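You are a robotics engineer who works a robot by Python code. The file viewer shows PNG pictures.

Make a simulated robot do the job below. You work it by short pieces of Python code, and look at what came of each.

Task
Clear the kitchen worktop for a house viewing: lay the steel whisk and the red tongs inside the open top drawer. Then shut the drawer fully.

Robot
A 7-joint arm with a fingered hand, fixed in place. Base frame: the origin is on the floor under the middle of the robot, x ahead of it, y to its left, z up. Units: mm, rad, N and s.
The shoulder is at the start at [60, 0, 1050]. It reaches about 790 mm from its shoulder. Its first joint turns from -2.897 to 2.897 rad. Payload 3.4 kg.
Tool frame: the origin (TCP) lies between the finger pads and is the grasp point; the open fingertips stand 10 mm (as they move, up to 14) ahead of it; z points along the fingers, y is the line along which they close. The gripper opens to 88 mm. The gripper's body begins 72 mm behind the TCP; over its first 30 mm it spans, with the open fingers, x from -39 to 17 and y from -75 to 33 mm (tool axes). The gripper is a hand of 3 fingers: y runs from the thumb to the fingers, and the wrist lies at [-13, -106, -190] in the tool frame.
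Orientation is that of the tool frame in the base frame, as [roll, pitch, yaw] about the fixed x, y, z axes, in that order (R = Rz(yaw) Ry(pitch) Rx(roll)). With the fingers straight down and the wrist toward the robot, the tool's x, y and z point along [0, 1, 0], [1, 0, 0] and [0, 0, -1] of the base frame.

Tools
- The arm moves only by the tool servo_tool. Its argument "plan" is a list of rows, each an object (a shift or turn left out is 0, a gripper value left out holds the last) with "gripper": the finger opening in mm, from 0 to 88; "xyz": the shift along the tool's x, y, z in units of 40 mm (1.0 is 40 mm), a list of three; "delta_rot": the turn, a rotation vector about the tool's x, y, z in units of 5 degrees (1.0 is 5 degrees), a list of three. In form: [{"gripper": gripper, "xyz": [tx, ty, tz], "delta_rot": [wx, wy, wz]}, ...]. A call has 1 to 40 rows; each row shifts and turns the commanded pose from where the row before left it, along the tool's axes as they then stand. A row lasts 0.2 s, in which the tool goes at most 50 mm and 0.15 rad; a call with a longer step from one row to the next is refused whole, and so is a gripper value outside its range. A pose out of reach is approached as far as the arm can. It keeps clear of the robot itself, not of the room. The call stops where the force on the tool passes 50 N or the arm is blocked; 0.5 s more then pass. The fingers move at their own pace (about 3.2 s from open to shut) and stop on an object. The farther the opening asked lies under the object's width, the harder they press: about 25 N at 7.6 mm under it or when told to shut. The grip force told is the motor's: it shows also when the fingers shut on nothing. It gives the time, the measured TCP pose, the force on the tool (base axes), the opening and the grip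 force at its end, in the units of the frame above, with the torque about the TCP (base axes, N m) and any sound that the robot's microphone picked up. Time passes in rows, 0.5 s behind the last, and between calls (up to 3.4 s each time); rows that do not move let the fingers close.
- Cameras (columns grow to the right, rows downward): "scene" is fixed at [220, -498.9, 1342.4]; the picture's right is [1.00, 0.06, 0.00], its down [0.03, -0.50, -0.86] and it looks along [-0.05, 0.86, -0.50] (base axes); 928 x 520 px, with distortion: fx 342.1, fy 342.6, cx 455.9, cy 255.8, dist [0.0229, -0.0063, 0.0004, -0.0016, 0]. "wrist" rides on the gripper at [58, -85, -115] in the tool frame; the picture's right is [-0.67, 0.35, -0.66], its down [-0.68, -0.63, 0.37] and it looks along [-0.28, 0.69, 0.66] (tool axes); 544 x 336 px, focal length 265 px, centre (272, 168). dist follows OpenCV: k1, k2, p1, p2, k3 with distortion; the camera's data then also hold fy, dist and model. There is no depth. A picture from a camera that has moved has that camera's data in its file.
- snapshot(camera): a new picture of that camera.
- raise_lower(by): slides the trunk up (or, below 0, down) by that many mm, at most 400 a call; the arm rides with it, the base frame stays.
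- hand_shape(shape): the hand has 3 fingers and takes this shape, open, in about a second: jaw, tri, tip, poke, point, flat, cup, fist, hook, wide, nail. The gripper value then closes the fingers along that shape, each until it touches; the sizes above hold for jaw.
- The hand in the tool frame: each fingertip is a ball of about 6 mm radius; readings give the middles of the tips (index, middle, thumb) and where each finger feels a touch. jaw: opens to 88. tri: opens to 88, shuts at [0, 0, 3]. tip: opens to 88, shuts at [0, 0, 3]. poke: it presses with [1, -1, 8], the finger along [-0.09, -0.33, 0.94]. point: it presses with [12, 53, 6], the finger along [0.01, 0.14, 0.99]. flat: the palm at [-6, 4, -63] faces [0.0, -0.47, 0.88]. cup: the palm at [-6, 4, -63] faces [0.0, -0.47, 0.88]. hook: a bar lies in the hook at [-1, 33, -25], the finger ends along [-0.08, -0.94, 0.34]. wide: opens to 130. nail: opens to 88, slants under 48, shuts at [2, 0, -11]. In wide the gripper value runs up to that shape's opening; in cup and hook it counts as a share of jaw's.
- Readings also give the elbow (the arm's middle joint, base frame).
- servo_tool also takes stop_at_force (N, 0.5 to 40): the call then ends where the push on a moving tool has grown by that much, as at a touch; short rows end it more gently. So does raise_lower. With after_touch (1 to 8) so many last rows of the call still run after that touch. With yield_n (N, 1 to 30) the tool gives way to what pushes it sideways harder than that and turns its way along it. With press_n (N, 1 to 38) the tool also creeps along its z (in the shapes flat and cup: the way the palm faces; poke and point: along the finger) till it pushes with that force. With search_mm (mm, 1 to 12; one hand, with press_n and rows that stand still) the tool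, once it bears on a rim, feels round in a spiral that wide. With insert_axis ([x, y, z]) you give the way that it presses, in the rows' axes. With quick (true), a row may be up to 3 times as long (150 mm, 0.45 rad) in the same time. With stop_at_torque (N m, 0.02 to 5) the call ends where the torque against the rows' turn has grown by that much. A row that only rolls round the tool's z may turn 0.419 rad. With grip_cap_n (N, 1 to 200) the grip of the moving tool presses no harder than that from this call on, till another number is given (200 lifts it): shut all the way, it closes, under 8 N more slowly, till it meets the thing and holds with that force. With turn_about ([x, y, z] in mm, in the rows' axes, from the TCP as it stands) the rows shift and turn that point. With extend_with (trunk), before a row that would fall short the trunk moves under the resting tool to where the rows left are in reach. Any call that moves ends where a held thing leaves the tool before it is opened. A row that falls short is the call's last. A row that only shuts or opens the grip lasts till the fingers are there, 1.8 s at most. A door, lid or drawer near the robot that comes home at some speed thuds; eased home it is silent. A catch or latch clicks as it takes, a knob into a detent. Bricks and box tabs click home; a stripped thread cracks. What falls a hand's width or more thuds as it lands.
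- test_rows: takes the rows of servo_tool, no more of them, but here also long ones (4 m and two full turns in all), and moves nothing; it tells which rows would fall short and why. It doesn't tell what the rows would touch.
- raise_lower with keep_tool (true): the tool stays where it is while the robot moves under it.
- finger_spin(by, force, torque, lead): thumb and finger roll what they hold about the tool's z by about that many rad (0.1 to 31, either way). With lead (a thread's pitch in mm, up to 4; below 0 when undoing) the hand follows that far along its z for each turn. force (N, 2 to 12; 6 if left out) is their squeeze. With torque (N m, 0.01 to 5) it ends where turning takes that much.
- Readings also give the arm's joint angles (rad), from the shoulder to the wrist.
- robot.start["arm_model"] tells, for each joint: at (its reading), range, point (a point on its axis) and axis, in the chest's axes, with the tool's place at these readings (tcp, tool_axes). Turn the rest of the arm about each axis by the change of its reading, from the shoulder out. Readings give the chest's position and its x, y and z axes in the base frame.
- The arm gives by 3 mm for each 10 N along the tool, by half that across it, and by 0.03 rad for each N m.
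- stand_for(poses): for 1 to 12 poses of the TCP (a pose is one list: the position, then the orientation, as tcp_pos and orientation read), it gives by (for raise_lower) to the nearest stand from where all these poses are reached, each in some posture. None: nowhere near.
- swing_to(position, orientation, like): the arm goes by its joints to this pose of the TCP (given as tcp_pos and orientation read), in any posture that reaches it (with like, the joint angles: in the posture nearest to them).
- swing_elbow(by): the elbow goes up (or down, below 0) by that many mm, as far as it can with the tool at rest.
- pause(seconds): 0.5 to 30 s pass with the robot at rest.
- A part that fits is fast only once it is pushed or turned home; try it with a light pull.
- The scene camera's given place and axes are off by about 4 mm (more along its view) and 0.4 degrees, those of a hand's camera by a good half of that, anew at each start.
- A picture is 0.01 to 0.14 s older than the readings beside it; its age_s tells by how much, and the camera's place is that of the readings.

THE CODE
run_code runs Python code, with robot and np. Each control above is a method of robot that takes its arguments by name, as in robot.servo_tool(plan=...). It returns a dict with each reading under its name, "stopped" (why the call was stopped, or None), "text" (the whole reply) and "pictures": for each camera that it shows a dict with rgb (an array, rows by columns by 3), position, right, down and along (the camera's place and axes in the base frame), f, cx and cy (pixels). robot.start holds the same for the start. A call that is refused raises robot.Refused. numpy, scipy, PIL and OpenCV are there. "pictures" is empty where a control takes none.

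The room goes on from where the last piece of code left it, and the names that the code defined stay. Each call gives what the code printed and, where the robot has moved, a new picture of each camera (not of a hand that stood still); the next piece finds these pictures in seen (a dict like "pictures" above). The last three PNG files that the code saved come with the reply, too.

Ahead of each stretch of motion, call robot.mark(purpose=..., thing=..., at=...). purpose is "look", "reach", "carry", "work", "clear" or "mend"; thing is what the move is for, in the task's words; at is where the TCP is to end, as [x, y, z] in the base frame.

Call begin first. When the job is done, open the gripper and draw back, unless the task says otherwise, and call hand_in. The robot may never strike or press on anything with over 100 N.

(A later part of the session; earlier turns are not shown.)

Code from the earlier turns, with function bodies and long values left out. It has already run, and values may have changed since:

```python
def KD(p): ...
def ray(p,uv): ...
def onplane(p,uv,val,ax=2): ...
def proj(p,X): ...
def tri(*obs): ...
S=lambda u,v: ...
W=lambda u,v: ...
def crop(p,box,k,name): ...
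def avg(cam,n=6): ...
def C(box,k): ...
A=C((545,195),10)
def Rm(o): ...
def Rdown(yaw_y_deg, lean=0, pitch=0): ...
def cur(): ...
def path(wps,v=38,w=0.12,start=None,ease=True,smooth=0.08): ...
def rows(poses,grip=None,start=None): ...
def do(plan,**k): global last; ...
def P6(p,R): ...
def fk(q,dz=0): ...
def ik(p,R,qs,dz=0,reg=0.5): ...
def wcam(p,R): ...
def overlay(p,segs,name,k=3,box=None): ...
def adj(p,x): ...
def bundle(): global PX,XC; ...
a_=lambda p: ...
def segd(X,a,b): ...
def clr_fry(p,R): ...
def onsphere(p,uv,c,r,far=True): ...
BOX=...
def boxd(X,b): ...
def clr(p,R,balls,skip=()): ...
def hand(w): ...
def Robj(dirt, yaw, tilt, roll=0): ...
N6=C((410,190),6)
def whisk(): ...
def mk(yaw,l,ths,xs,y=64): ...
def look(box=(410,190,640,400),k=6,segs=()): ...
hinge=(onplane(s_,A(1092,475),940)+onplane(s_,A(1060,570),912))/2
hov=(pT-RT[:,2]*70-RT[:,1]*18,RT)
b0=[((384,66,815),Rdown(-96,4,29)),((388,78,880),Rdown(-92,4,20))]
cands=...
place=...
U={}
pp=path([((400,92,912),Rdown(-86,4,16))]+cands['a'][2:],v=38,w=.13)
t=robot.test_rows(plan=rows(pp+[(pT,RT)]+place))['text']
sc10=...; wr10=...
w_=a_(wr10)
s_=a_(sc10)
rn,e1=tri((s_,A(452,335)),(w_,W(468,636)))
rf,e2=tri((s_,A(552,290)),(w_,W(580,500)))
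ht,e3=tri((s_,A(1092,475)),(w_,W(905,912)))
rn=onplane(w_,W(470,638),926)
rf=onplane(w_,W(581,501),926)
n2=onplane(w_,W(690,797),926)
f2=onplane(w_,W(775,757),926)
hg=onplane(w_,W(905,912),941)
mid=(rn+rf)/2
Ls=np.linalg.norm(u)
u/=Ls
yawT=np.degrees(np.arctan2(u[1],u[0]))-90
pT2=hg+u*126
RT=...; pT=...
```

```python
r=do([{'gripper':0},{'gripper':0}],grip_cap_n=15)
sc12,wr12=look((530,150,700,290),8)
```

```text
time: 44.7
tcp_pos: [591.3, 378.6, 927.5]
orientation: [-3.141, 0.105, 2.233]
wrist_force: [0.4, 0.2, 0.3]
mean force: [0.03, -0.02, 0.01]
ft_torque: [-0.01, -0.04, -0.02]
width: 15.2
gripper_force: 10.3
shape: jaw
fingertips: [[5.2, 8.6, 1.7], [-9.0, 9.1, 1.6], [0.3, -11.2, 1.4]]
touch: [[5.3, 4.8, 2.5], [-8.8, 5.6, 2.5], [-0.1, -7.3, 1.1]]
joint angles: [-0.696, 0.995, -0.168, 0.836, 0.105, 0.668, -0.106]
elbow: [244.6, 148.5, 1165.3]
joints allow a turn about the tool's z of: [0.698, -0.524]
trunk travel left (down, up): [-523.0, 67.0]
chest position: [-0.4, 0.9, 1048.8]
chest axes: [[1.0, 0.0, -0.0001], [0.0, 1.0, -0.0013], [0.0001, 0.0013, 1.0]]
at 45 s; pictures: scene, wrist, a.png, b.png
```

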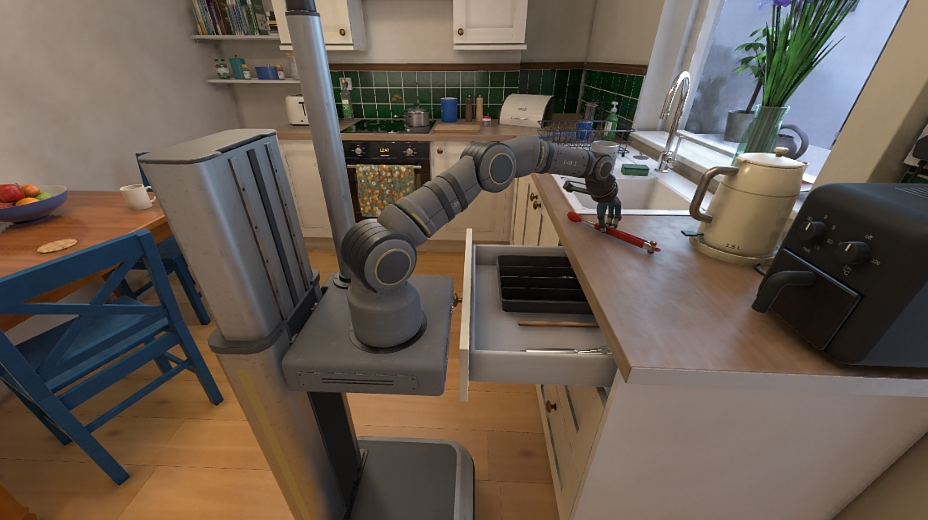

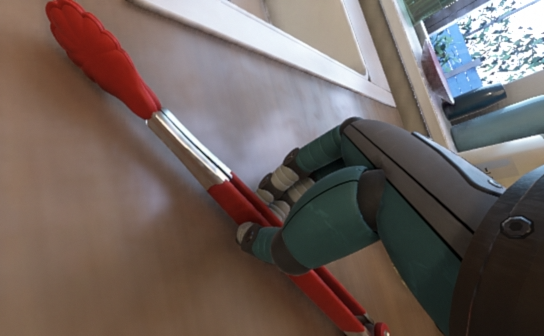

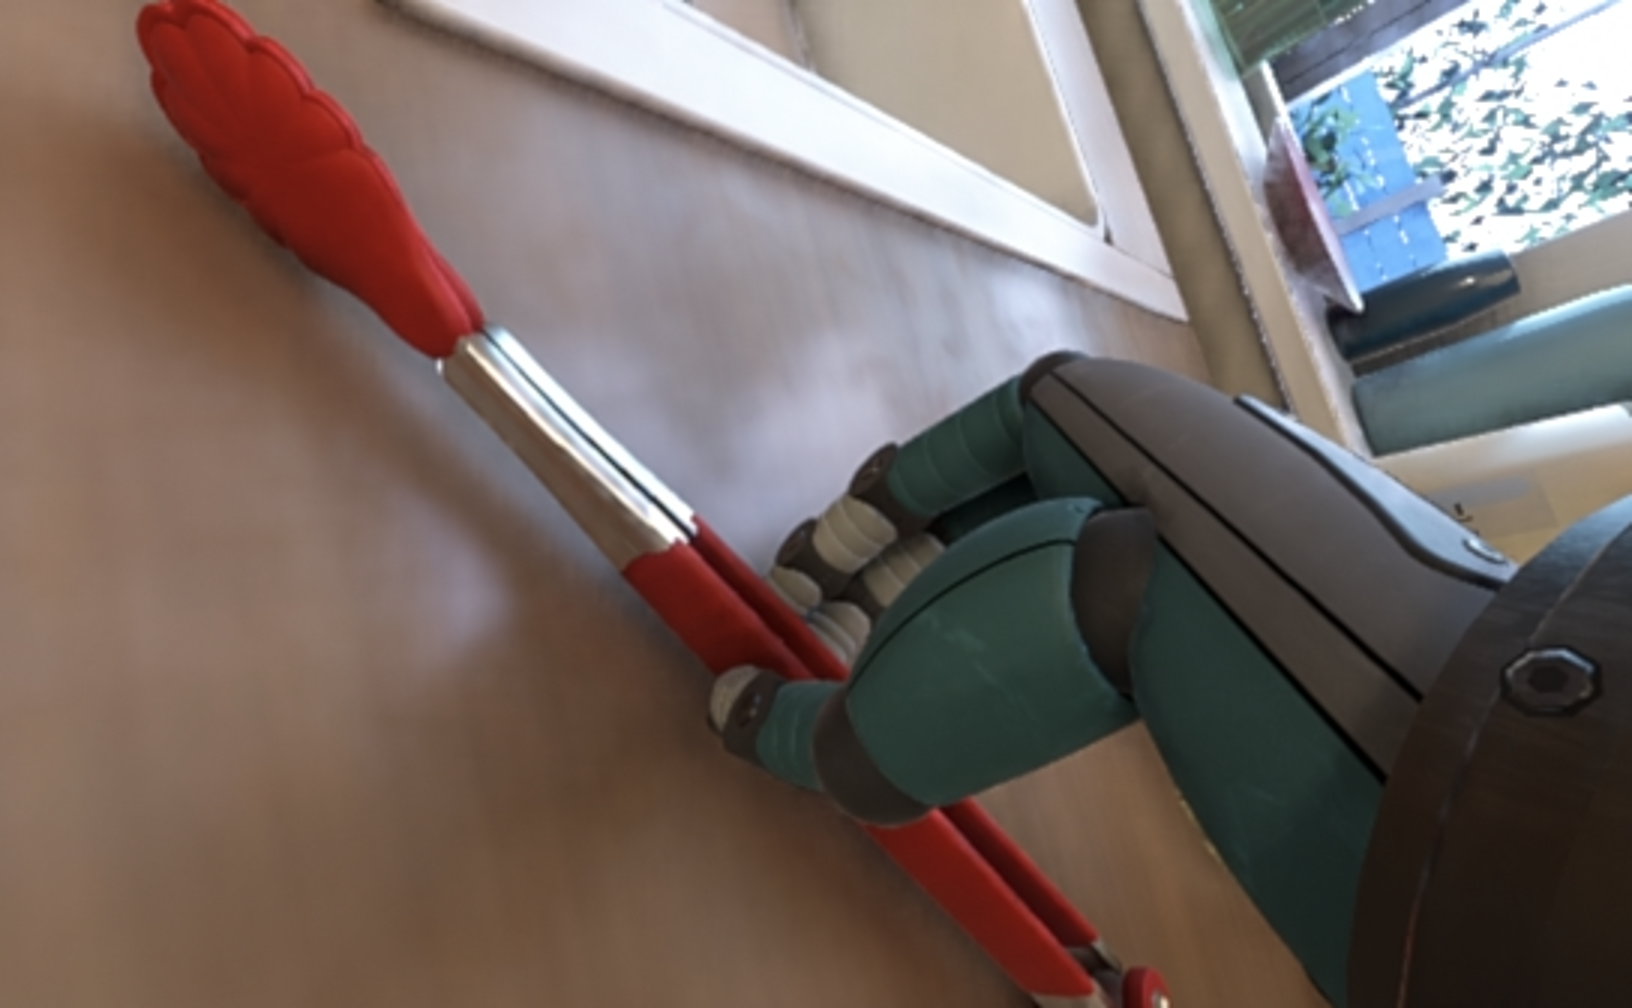

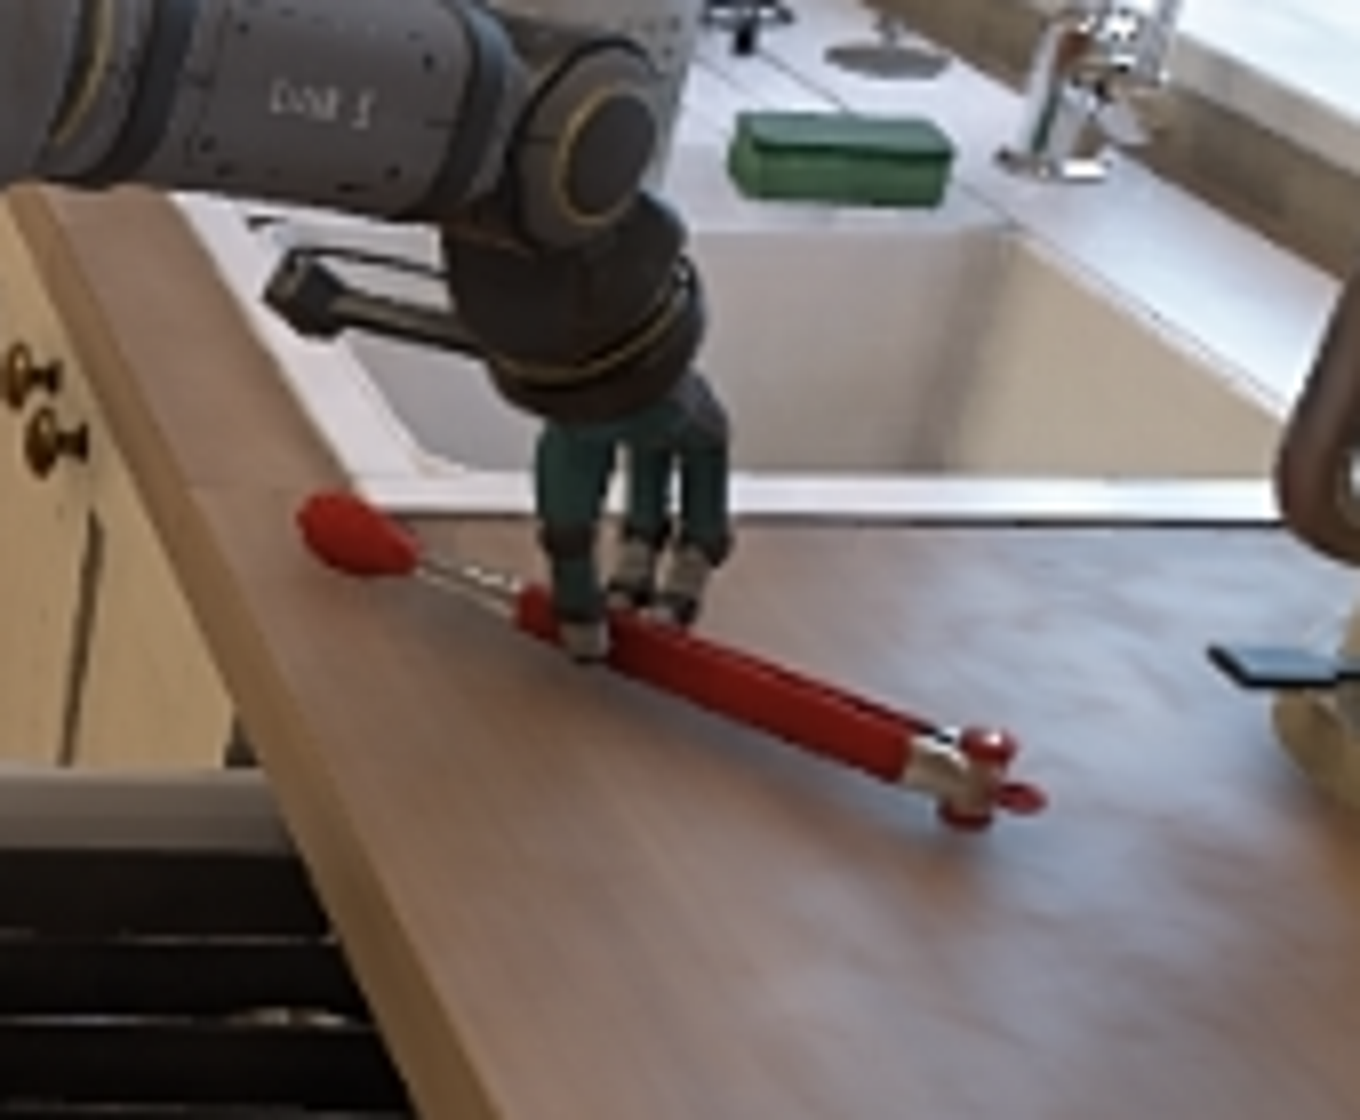

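```python
O8=C((530,150),8)
p12,R12=cur(); s_=a_(sc12); w_=a_(wr12)
tt,e=tri((s_,O8(298,512)),(w_,W(145,10))); hh,e2=tri((s_,O8(990,742)),(w_,W(1155,1003))); print(tt,e,hh,e2)
dd=tt-hh; dd[2]=0; dd/=np.linalg.norm(dd); td=R12.T@dd; tc=np.array([0,-1,2.]); print(td)
def tongs(): return [(tc+td*s,r) for s,r in [(-142,6),(-126,17),(-90,11),(-45,11),(0,11),(50,8),(85,13),(105,17),(120,16)]]
BOX['whisk']=((335,53,752),(500,77,782)); BOX['balloon']=((500,20,752),(620,90,818))
carry=[(p12+[-6,-6,35],R12),((540,320,1000),Robj(td,138,0)),((410,190,1003),Robj(td,165,2)),((320,124,962),Robj(td,180,8))]
ins=[((318,122,905),Robj(td,180,14)),((335,122,868),Robj(td,180,16)),((378,122,838),Robj(td,180,13)),((388,121,795),Robj(td,180,4)),((388,121,770),Robj(td,180,0))]
pp=path(carry,v=28,w=.09); p2=path(ins,v=16,w=.06,start=pp[-1])
for p,R in pp+p2: print(p.round(),clr(p,R,hand(15)),clr(p,R,tongs()))
t=robot.test_rows(plan=rows(pp+p2))['text']; print(t)
if t.startswith('every'):
    robot.mark(purpose='carry',thing='red tongs',at=[388,121,770])
    r=do(rows(pp))
    p13,R13=cur(); segs=[([p13+R13@(tc+td*s) for s in(-146,-126,0,135)],'yellow')]
    sc13,wr13=look(segs=segs)
```

```text
[508.326 482.056 927.508] [0.5, 0.5] [671.221 276.448 941.838] [0.7, 0.7]
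[ 0.994 -0.008 -0.105]
[590. 378. 938.] (18.4, 'top', 0) (8.8, 'top', 1)
[587. 374. 958.] (37.8, 'top', 0) (28.2, 'top', 1)
[577. 363. 977.] (56.6, 'top', 0) (47.0, 'top', 1)
[560. 343. 992.] (72.2, 'top', 0) (62.6, 'top', 1)
[ 542.  322. 1000.] (79.9, 'top', 0) (70.4, 'top', 1)
[ 524.  303. 1001.] (80.9, 'top', 0) (71.2, 'top', 1)
[ 505.  283. 1002.] (81.7, 'top', 0) (71.7, 'top', 1)
[ 486.  262. 1002.] (82.3, 'top', 0) (71.7, 'top', 1)
[ 466.  242. 1003.] (83.4, 'top', 0) (71.4, 'top', 1)
[ 446.  222. 1003.] (86.4, 'top', 6) (70.9, 'top', 1)
[ 425.  203. 1003.] (93.2, 'top', 6) (70.0, 'top', 1)
[ 405.  186. 1003.] (103.5, 'top', 6) (68.6, 'top', 1)
[385. 170. 998.] (113.4, 'top', 6) (61.9, 'top', 1)
[364. 154. 989.] (123.6, 'top', 6) (49.5, 'top', 1)
[343. 139. 976.] (135.9, 'top', 6) (35.0, 'top', 1)
[327. 129. 967.] (138.1, 'front', 0) (30.1, 'top', 1)
[320. 124. 962.] (129.2, 'front', 0) (29.5, 'top', 0)
[319. 124. 956.] (125.0, 'front', 0) (24.1, 'top', 0)
[319. 123. 945.] (117.0, 'front', 0) (16.9, 'top', 0)
[318. 122. 929.] (107.5, 'front', 0) (17.1, 'top', 0)
[318. 122. 914.] (100.0, 'front', 0) (18.1, 'top', 0)
[319. 122. 899.] (95.1, 'front', 0) (19.8, 'top', 0)
[324. 122. 884.] (97.2, 'front', 0) (24.1, 'top', 1)
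[333. 122. 871.] (84.8, 'whisk', 11) (17.4, 'front', 7)
[344. 122. 861.] (75.3, 'whisk', 11) (11.1, 'front', 8)
[359. 122. 853.] (62.2, 'top', 17) (13.3, 'front', 8)
[373. 122. 844.] (48.5, 'top', 17) (14.4, 'balloon', 1)
[380. 122. 833.] (39.8, 'top', 17) (13.9, 'balloon', 1)
[385. 122. 819.] (35.9, 'top', 17) (13.5, 'balloon', 1)
[388. 121. 802.] (27.3, 'whisk', 11) (13.1, 'balloon', 1)
[388. 121. 787.] (19.1, 'whisk', 12) (10.0, 'floor', 1)
[388. 121. 775.] (13.9, 'whisk', 12) (2.7, 'floor', 1)
[388. 121. 770.] (8.6, 'floor', 0) (-1.0, 'floor', 1)
every row is in reach
fingertips at the last pose, as now bent (base frame): [[383.0, 131.0, 767.0], [397.0, 131.0, 768.0], [388.0, 111.0, 768.0]]
time: 49.1
tcp_pos: [318.5, 123.9, 961.1]
orientation: [3.14, -0.035, 3.132]
wrist_force: [0.3, -0.2, -1.5]
ft_torque: [-0.03, 0.0, 0.01]
width: 8.5
gripper_force: 15.0
shape: jaw
fingertips: [[5.0, 7.6, 2.9], [-8.3, 8.2, 3.5], [1.6, -11.1, 1.9]]
touch: [[5.6, 3.9, 2.2], [-8.5, 4.0, 3.6], [0.9, -7.3, 2.2]]
joint angles: [0.047, -0.087, 0.105, 2.313, 0.777, 1.058, -1.937]
elbow: [71.5, 3.9, 1313.0]
joints allow a turn about the tool's z of: [0.698, -2.793]
trunk travel left (down, up): [-523.0, 67.0]
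chest position: [-1.0, 0.3, 1048.8]
chest axes: [[1.0, 0.0, 0.0005], [0.0, 1.0, -0.0006], [-0.0005, 0.0006, 1.0]]
at 49 s; pictures: scene, wrist, a.png, b.png
```

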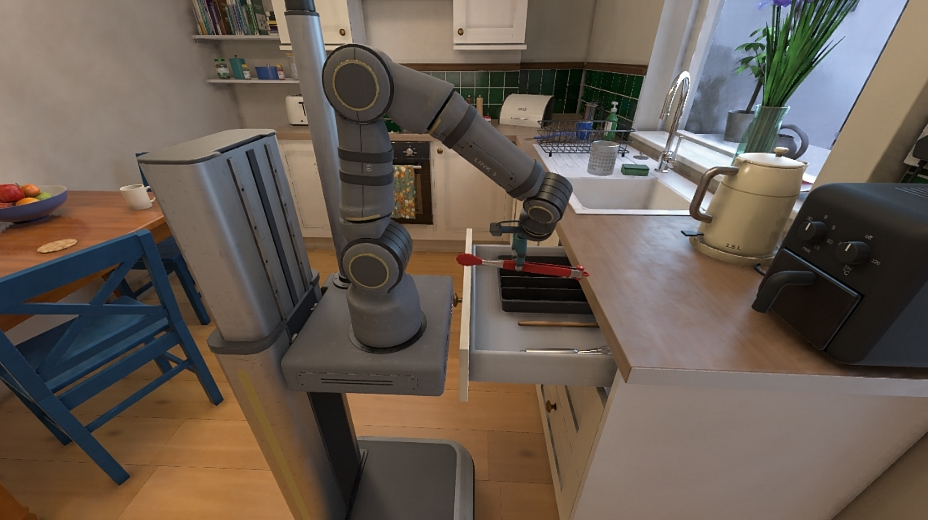

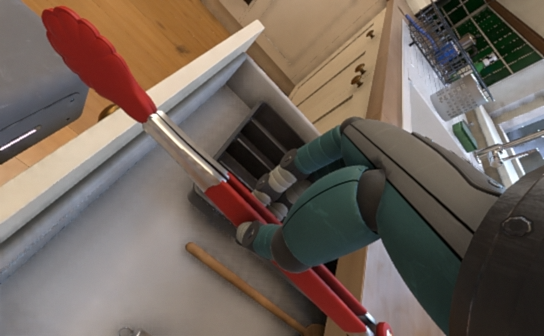

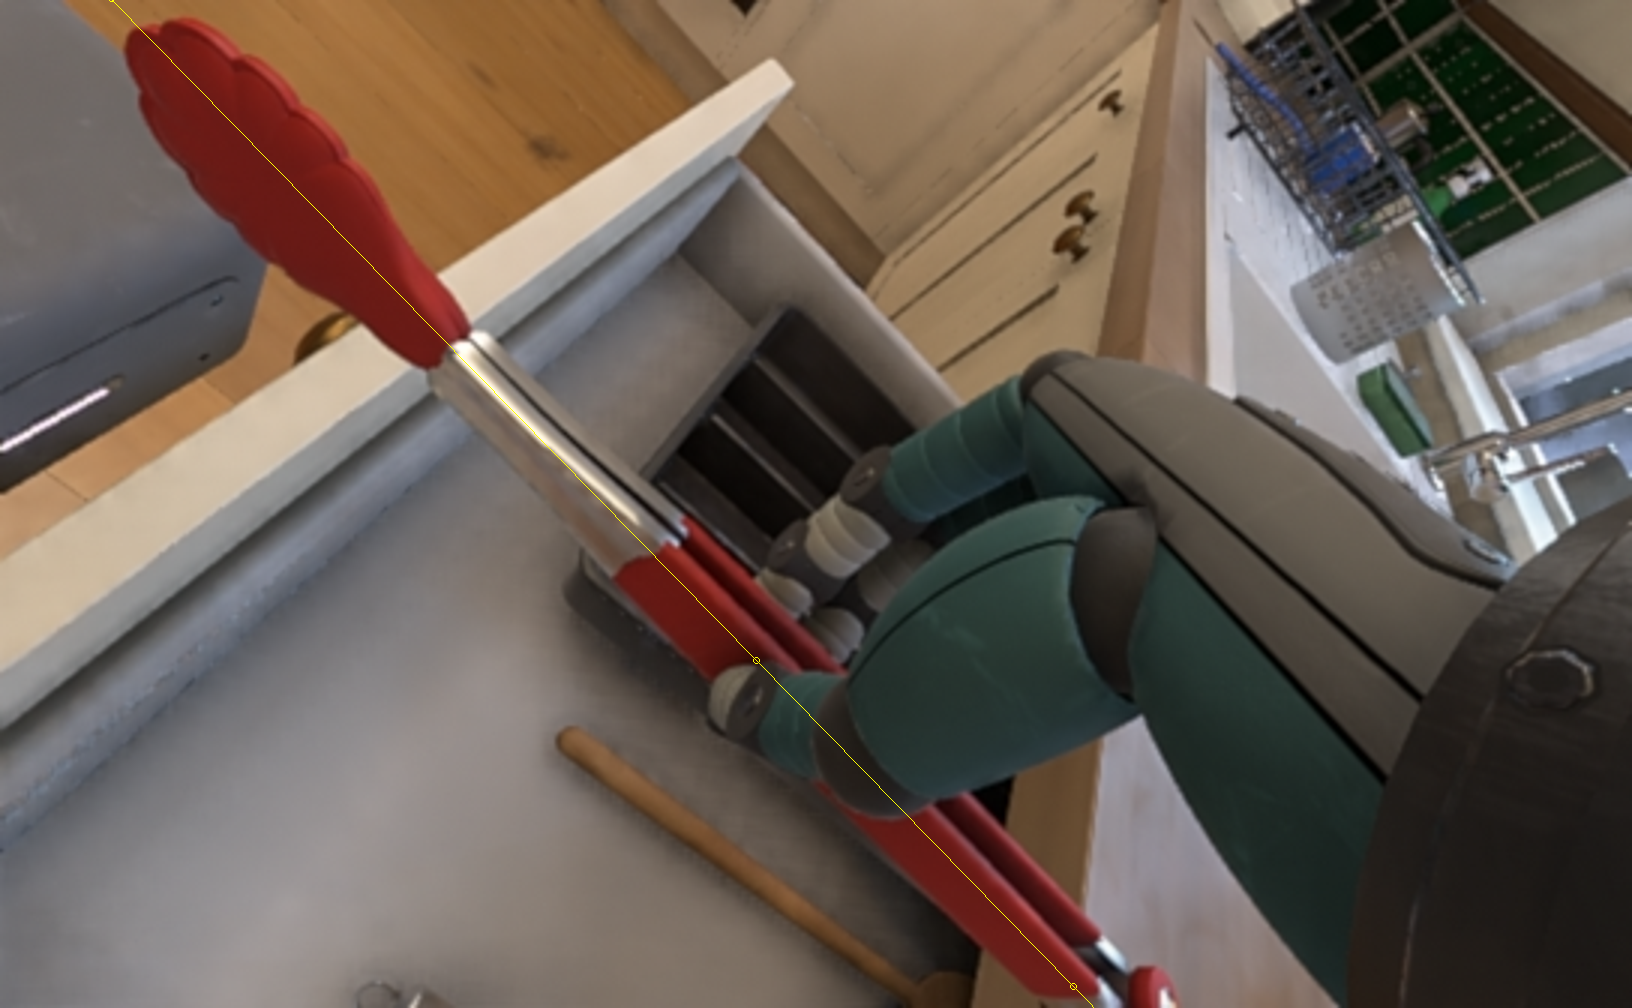

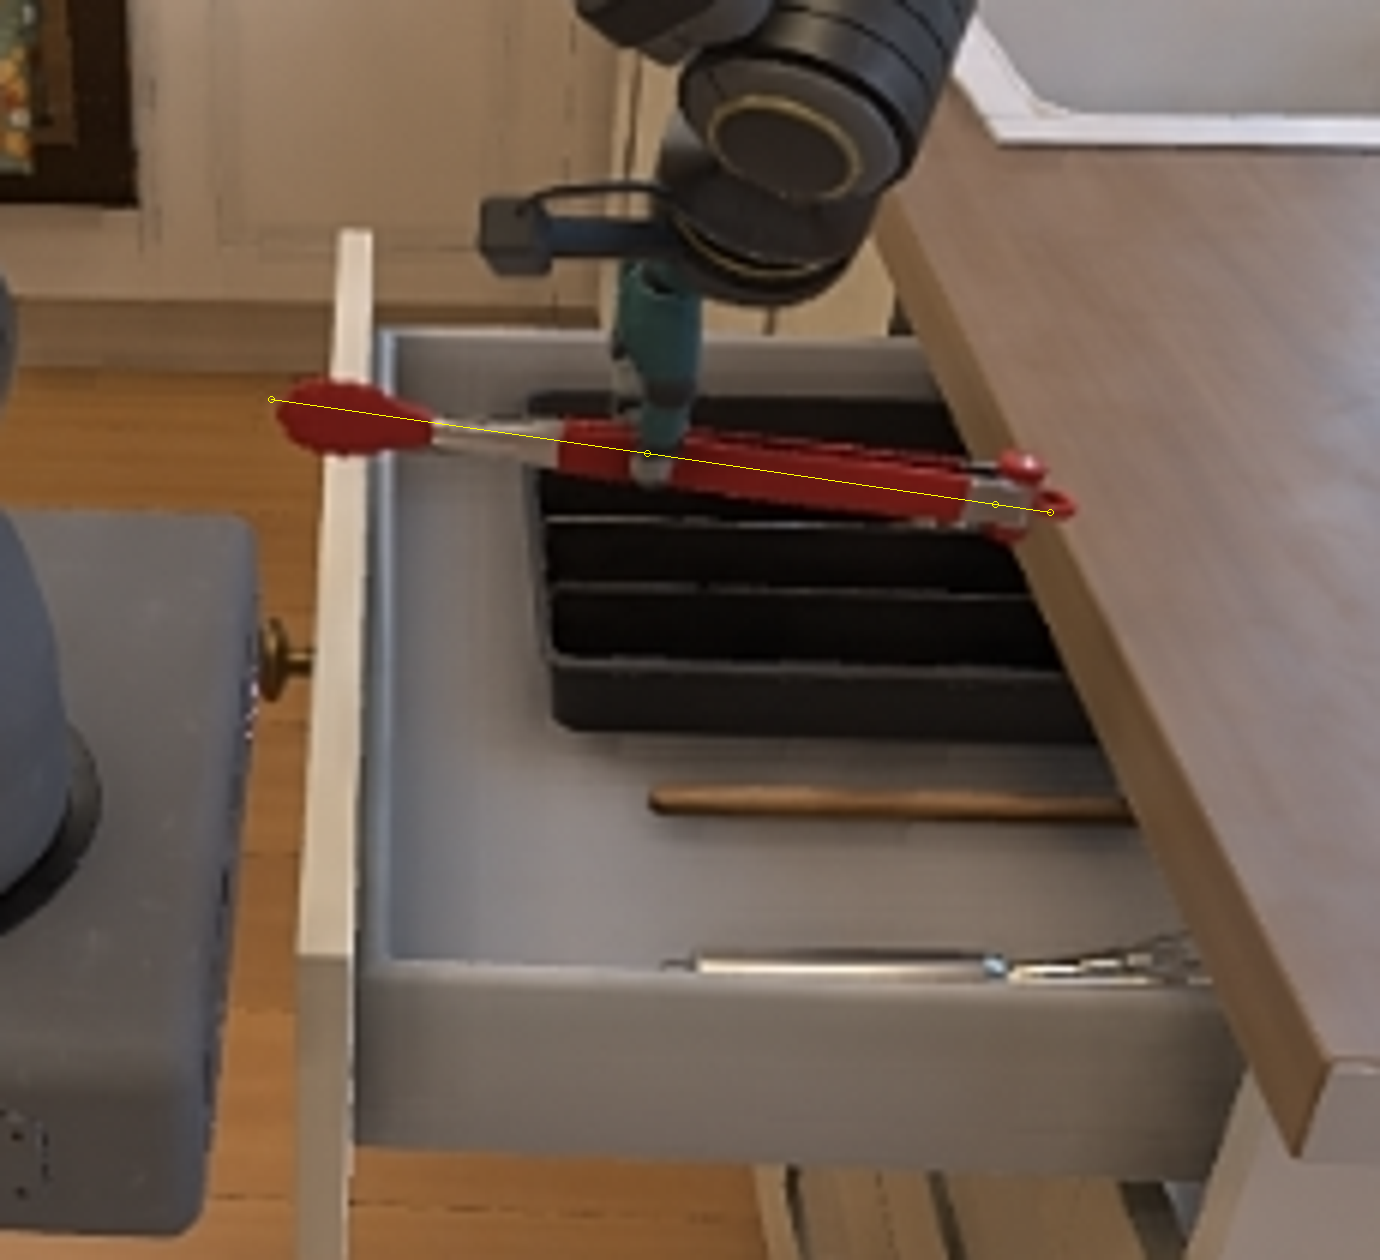

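```python
s_=a_(sc13); w_=a_(wr13)
tt,e=tri((s_,N6(275,410)),(w_,W(132,38))); print('tip',tt,e)
print('spoon end',tri((s_,N6(650,798)),(w_,W(562,735))),'neck',onplane(w_,W(915,990),757),'whisk ring',onplane(w_,W(378,998),762))
c=p13+R13@tc; td2=R13.T@(tt-c); print(np.linalg.norm(td2)); td2/=np.linalg.norm(td2); print(td,td2); td=td2
def tongs(): return [(tc+td*s,r) for s,r in [(-150,6),(-133,15),(-90,11),(-45,11),(0,11),(50,8),(85,13),(105,16),(119,15)]]
BOX['platform']=((-90,-140,830),(176,140,897))
ins=[((310,122,915),Robj(td,180,15)),((330,122,872),Robj(td,180,18)),((376,122,842),Robj(td,180,15)),((386,122,805),Robj(td,180,6)),((386,122,780),Robj(td,180,0))]
p2=path(ins,v=17,w=.06)
for p,R in p2: print(p.round(),clr(p,R,hand(15)),clr(p,R,tongs()))
t=robot.test_rows(plan=rows(p2))['text']; print(t)
if t.startswith('every') and min(clr(p,R,tongs())[0] for p,R in p2)>7:
    r=do(rows(p2))
    if r['stopped'] is None:
        r=do(rows(path([((386,122,768.5),p2[-1][1])],v=4,ease=False)),stop_at_force=2.5)
    sc14,wr14=look()
```

```text
tip [185.999 125.071 972.331] [0.2, 0.2]
spoon end (array([342.227, 169.944, 759.938]), [0.7, 0.7]) neck [562.113 175.272 757.   ] whisk ring [340.585  67.927 762.   ]
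133.09874763247979
[ 0.994 -0.008 -0.105] [ 0.998  0.007 -0.065]
[316. 124. 955.] (121.9, 'front', 0) (22.7, 'top', 0)
[313. 123. 944.] (111.8, 'front', 0) (14.6, 'top', 0)
[310. 122. 929.] (100.6, 'front', 0) (17.8, 'top', 0)
[310. 122. 913.] (92.5, 'front', 0) (19.6, 'top', 0)
[314. 122. 898.] (90.0, 'front', 0) (22.9, 'top', 0)
[322. 122. 883.] (94.3, 'front', 0) (22.9, 'platform', 8)
[331. 122. 871.] (84.3, 'top', 17) (21.6, 'front', 7)
[344. 122. 862.] (69.1, 'top', 17) (17.3, 'front', 8)
[360. 122. 854.] (53.2, 'top', 17) (18.6, 'balloon', 1)
[373. 122. 846.] (40.3, 'top', 17) (16.0, 'balloon', 1)
[379. 122. 835.] (32.8, 'top', 17) (16.0, 'balloon', 1)
[384. 122. 821.] (29.8, 'top', 17) (16.0, 'balloon', 1)
[386. 122. 808.] (31.1, 'whisk', 11) (16.0, 'balloon', 1)
[386. 122. 794.] (24.7, 'whisk', 11) (16.0, 'balloon', 1)
[386. 122. 785.] (18.8, 'whisk', 12) (13.1, 'floor', 1)
[386. 122. 780.] (16.4, 'whisk', 12) (10.0, 'floor', 7)
every row is in reach
fingertips at the last pose, as now bent (base frame): [[381.0, 130.0, 777.0], [395.0, 131.0, 778.0], [387.0, 112.0, 778.0]]
time: 52.8
tcp_pos: [386.9, 123.8, 779.0]
orientation: [3.14, 0.064, -3.129]
wrist_force: [-1.0, 0.0, -1.4]
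ft_torque: [0.03, -0.05, 0.0]
width: 7.8
gripper_force: 15.6
shape: jaw
fingertips: [[4.3, 8.5, 3.1], [-8.1, 7.4, 2.5], [1.6, -11.1, 1.9]]
touch: [[4.2, 3.0, 2.8], [-7.6, 2.5, 2.4], [0.3, -8.5, 1.8]]
joint angles: [0.14, 0.623, 0.199, 2.133, 1.072, 0.618, -2.55]
elbow: [238.2, -18.9, 1239.4]
joints allow a turn about the tool's z of: [1.047, -2.793]
trunk travel left (down, up): [-523.0, 67.0]
chest position: [0.2, 2.4, 1049.4]
chest axes: [[1.0, 0.0, 0.0002], [0.0, 1.0, -0.0006], [-0.0002, 0.0006, 1.0]]
time: 54.0
tcp_pos: [387.5, 121.9, 768.6]
orientation: [3.138, 0.067, -3.14]
wrist_force: [0.5, -0.7, -1.3]
ft_torque: [0.03, -0.03, -0.01]
width: 7.5
gripper_force: 15.0
shape: jaw
fingertips: [[6.0, 6.8, 2.9], [-8.1, 7.4, 2.5], [0.3, -11.8, 2.2]]
touch: [[5.9, 4.8, 2.3], [-7.7, 4.6, 2.8], [-0.2, -7.8, 2.0]]
joint angles: [0.126, 0.656, 0.176, 2.126, 1.117, 0.611, -2.597]
elbow: [245.7, -17.7, 1236.8]
joints allow a turn about the tool's z of: [1.047, -2.793]
trunk travel left (down, up): [-523.0, 67.0]
chest position: [0.3, 2.6, 1049.5]
chest axes: [[1.0, 0.0, 0.0001], [0.0, 1.0, -0.0007], [-0.0001, 0.0007, 1.0]]
at 54 s; pictures: scene, wrist, a.png, b.png
```

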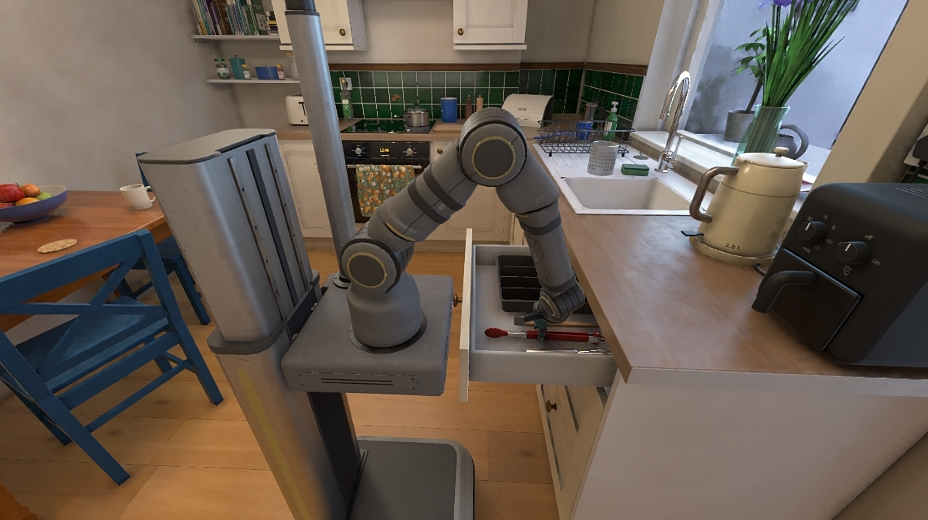

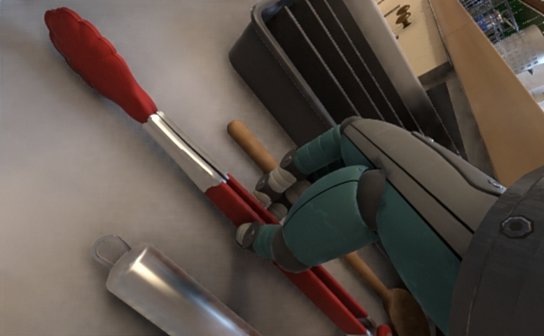

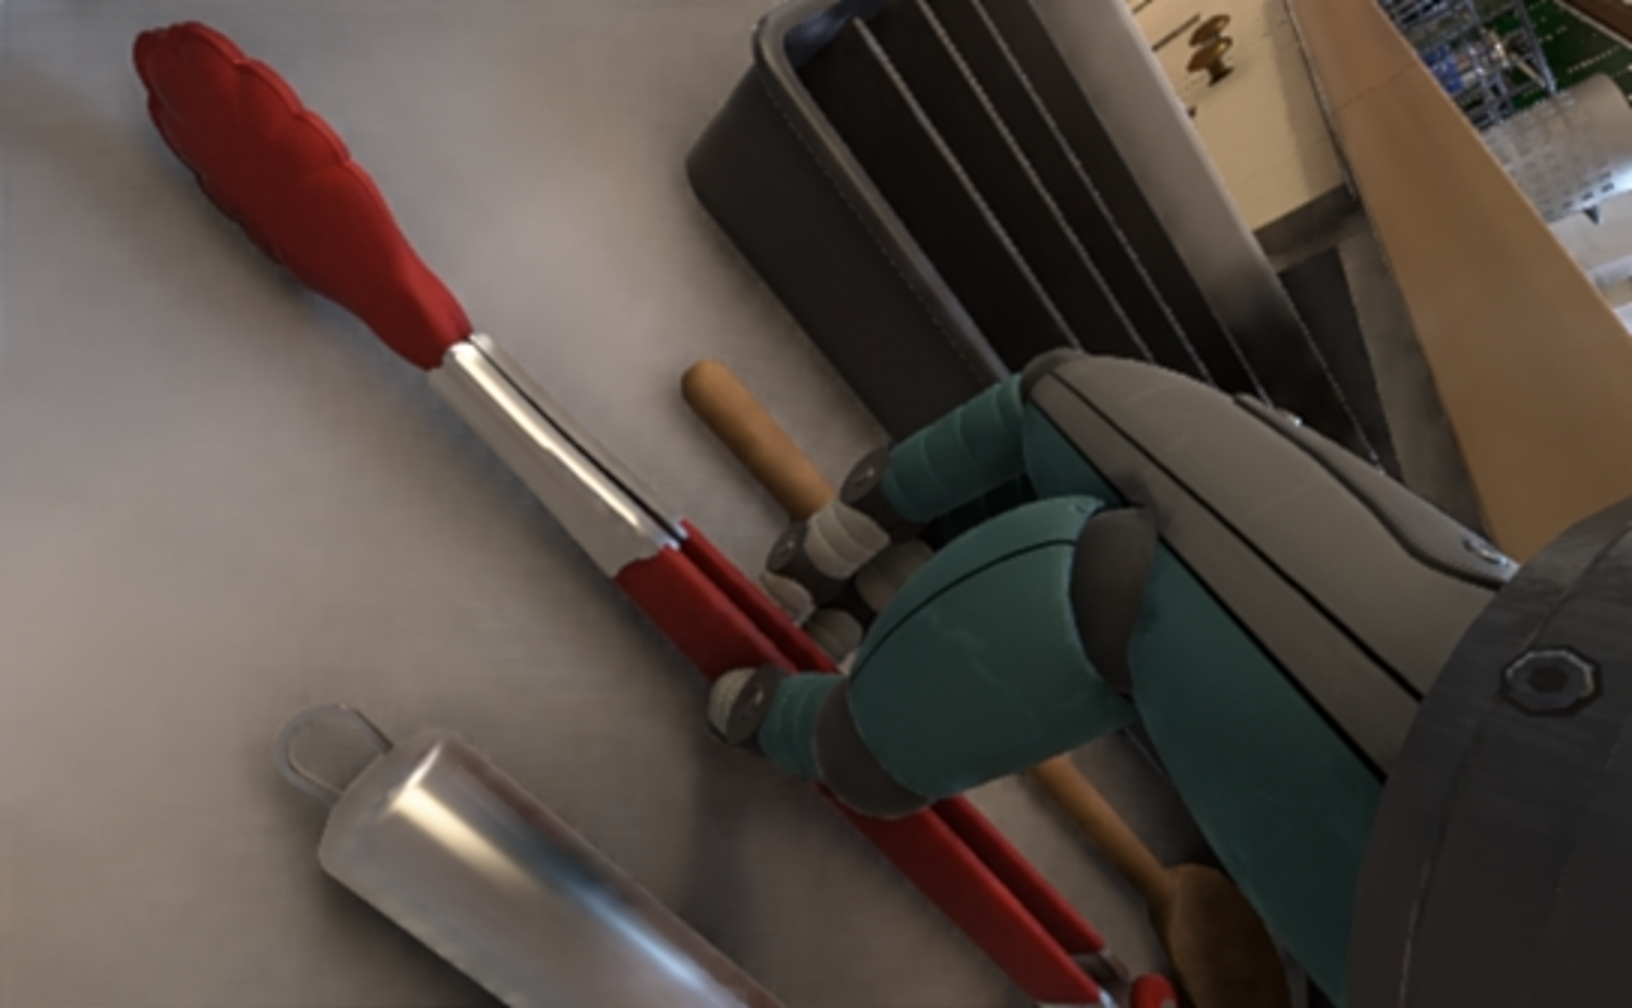

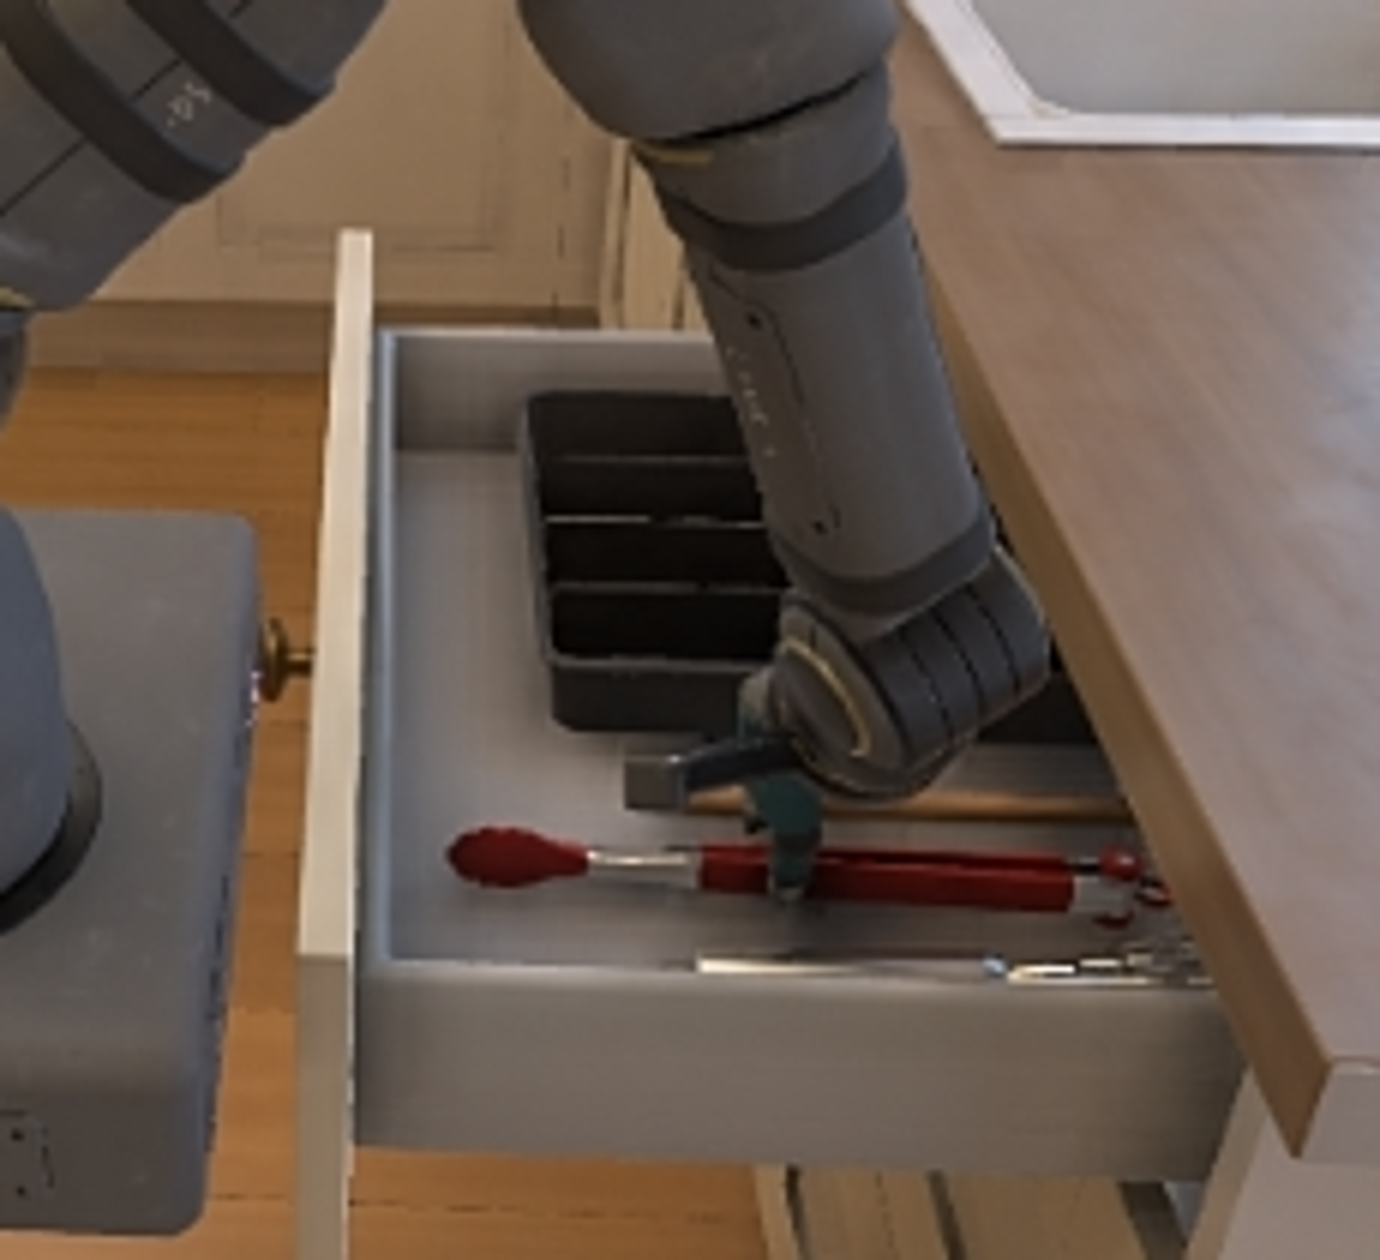

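```python
robot.mark(purpose='clear',thing='red tongs',at=[385,125,860])
r=do([{'gripper':g} for g in (16,24,32,40,48,54,54)],grip_cap_n=200)
sc15,wr15=look()
```

```text
time: 56.5
tcp_pos: [387.0, 121.7, 769.3]
orientation: [3.14, 0.066, -3.14]
wrist_force: [0.6, 0.6, -0.3]
mean force: [0.08, -0.24, 0.34]
ft_torque: [0.0, 0.01, 0.03]
width: 52.5
gripper_force: 0.1
shape: jaw
fingertips: [[4.8, 33.5, 2.3], [-9.2, 33.4, 3.8], [-0.2, -33.2, 1.7]]
joint angles: [0.126, 0.658, 0.176, 2.126, 1.115, 0.611, -2.599]
elbow: [247.9, -16.4, 1235.0]
joints allow a turn about the tool's z of: [1.047, -2.793]
trunk travel left (down, up): [-523.0, 67.0]
chest position: [0.2, 2.4, 1049.5]
chest axes: [[1.0, 0.0, 0.0002], [0.0, 1.0, -0.0006], [-0.0002, 0.0006, 1.0]]
at 57 s; pictures: scene, wrist, a.png, b.png
```

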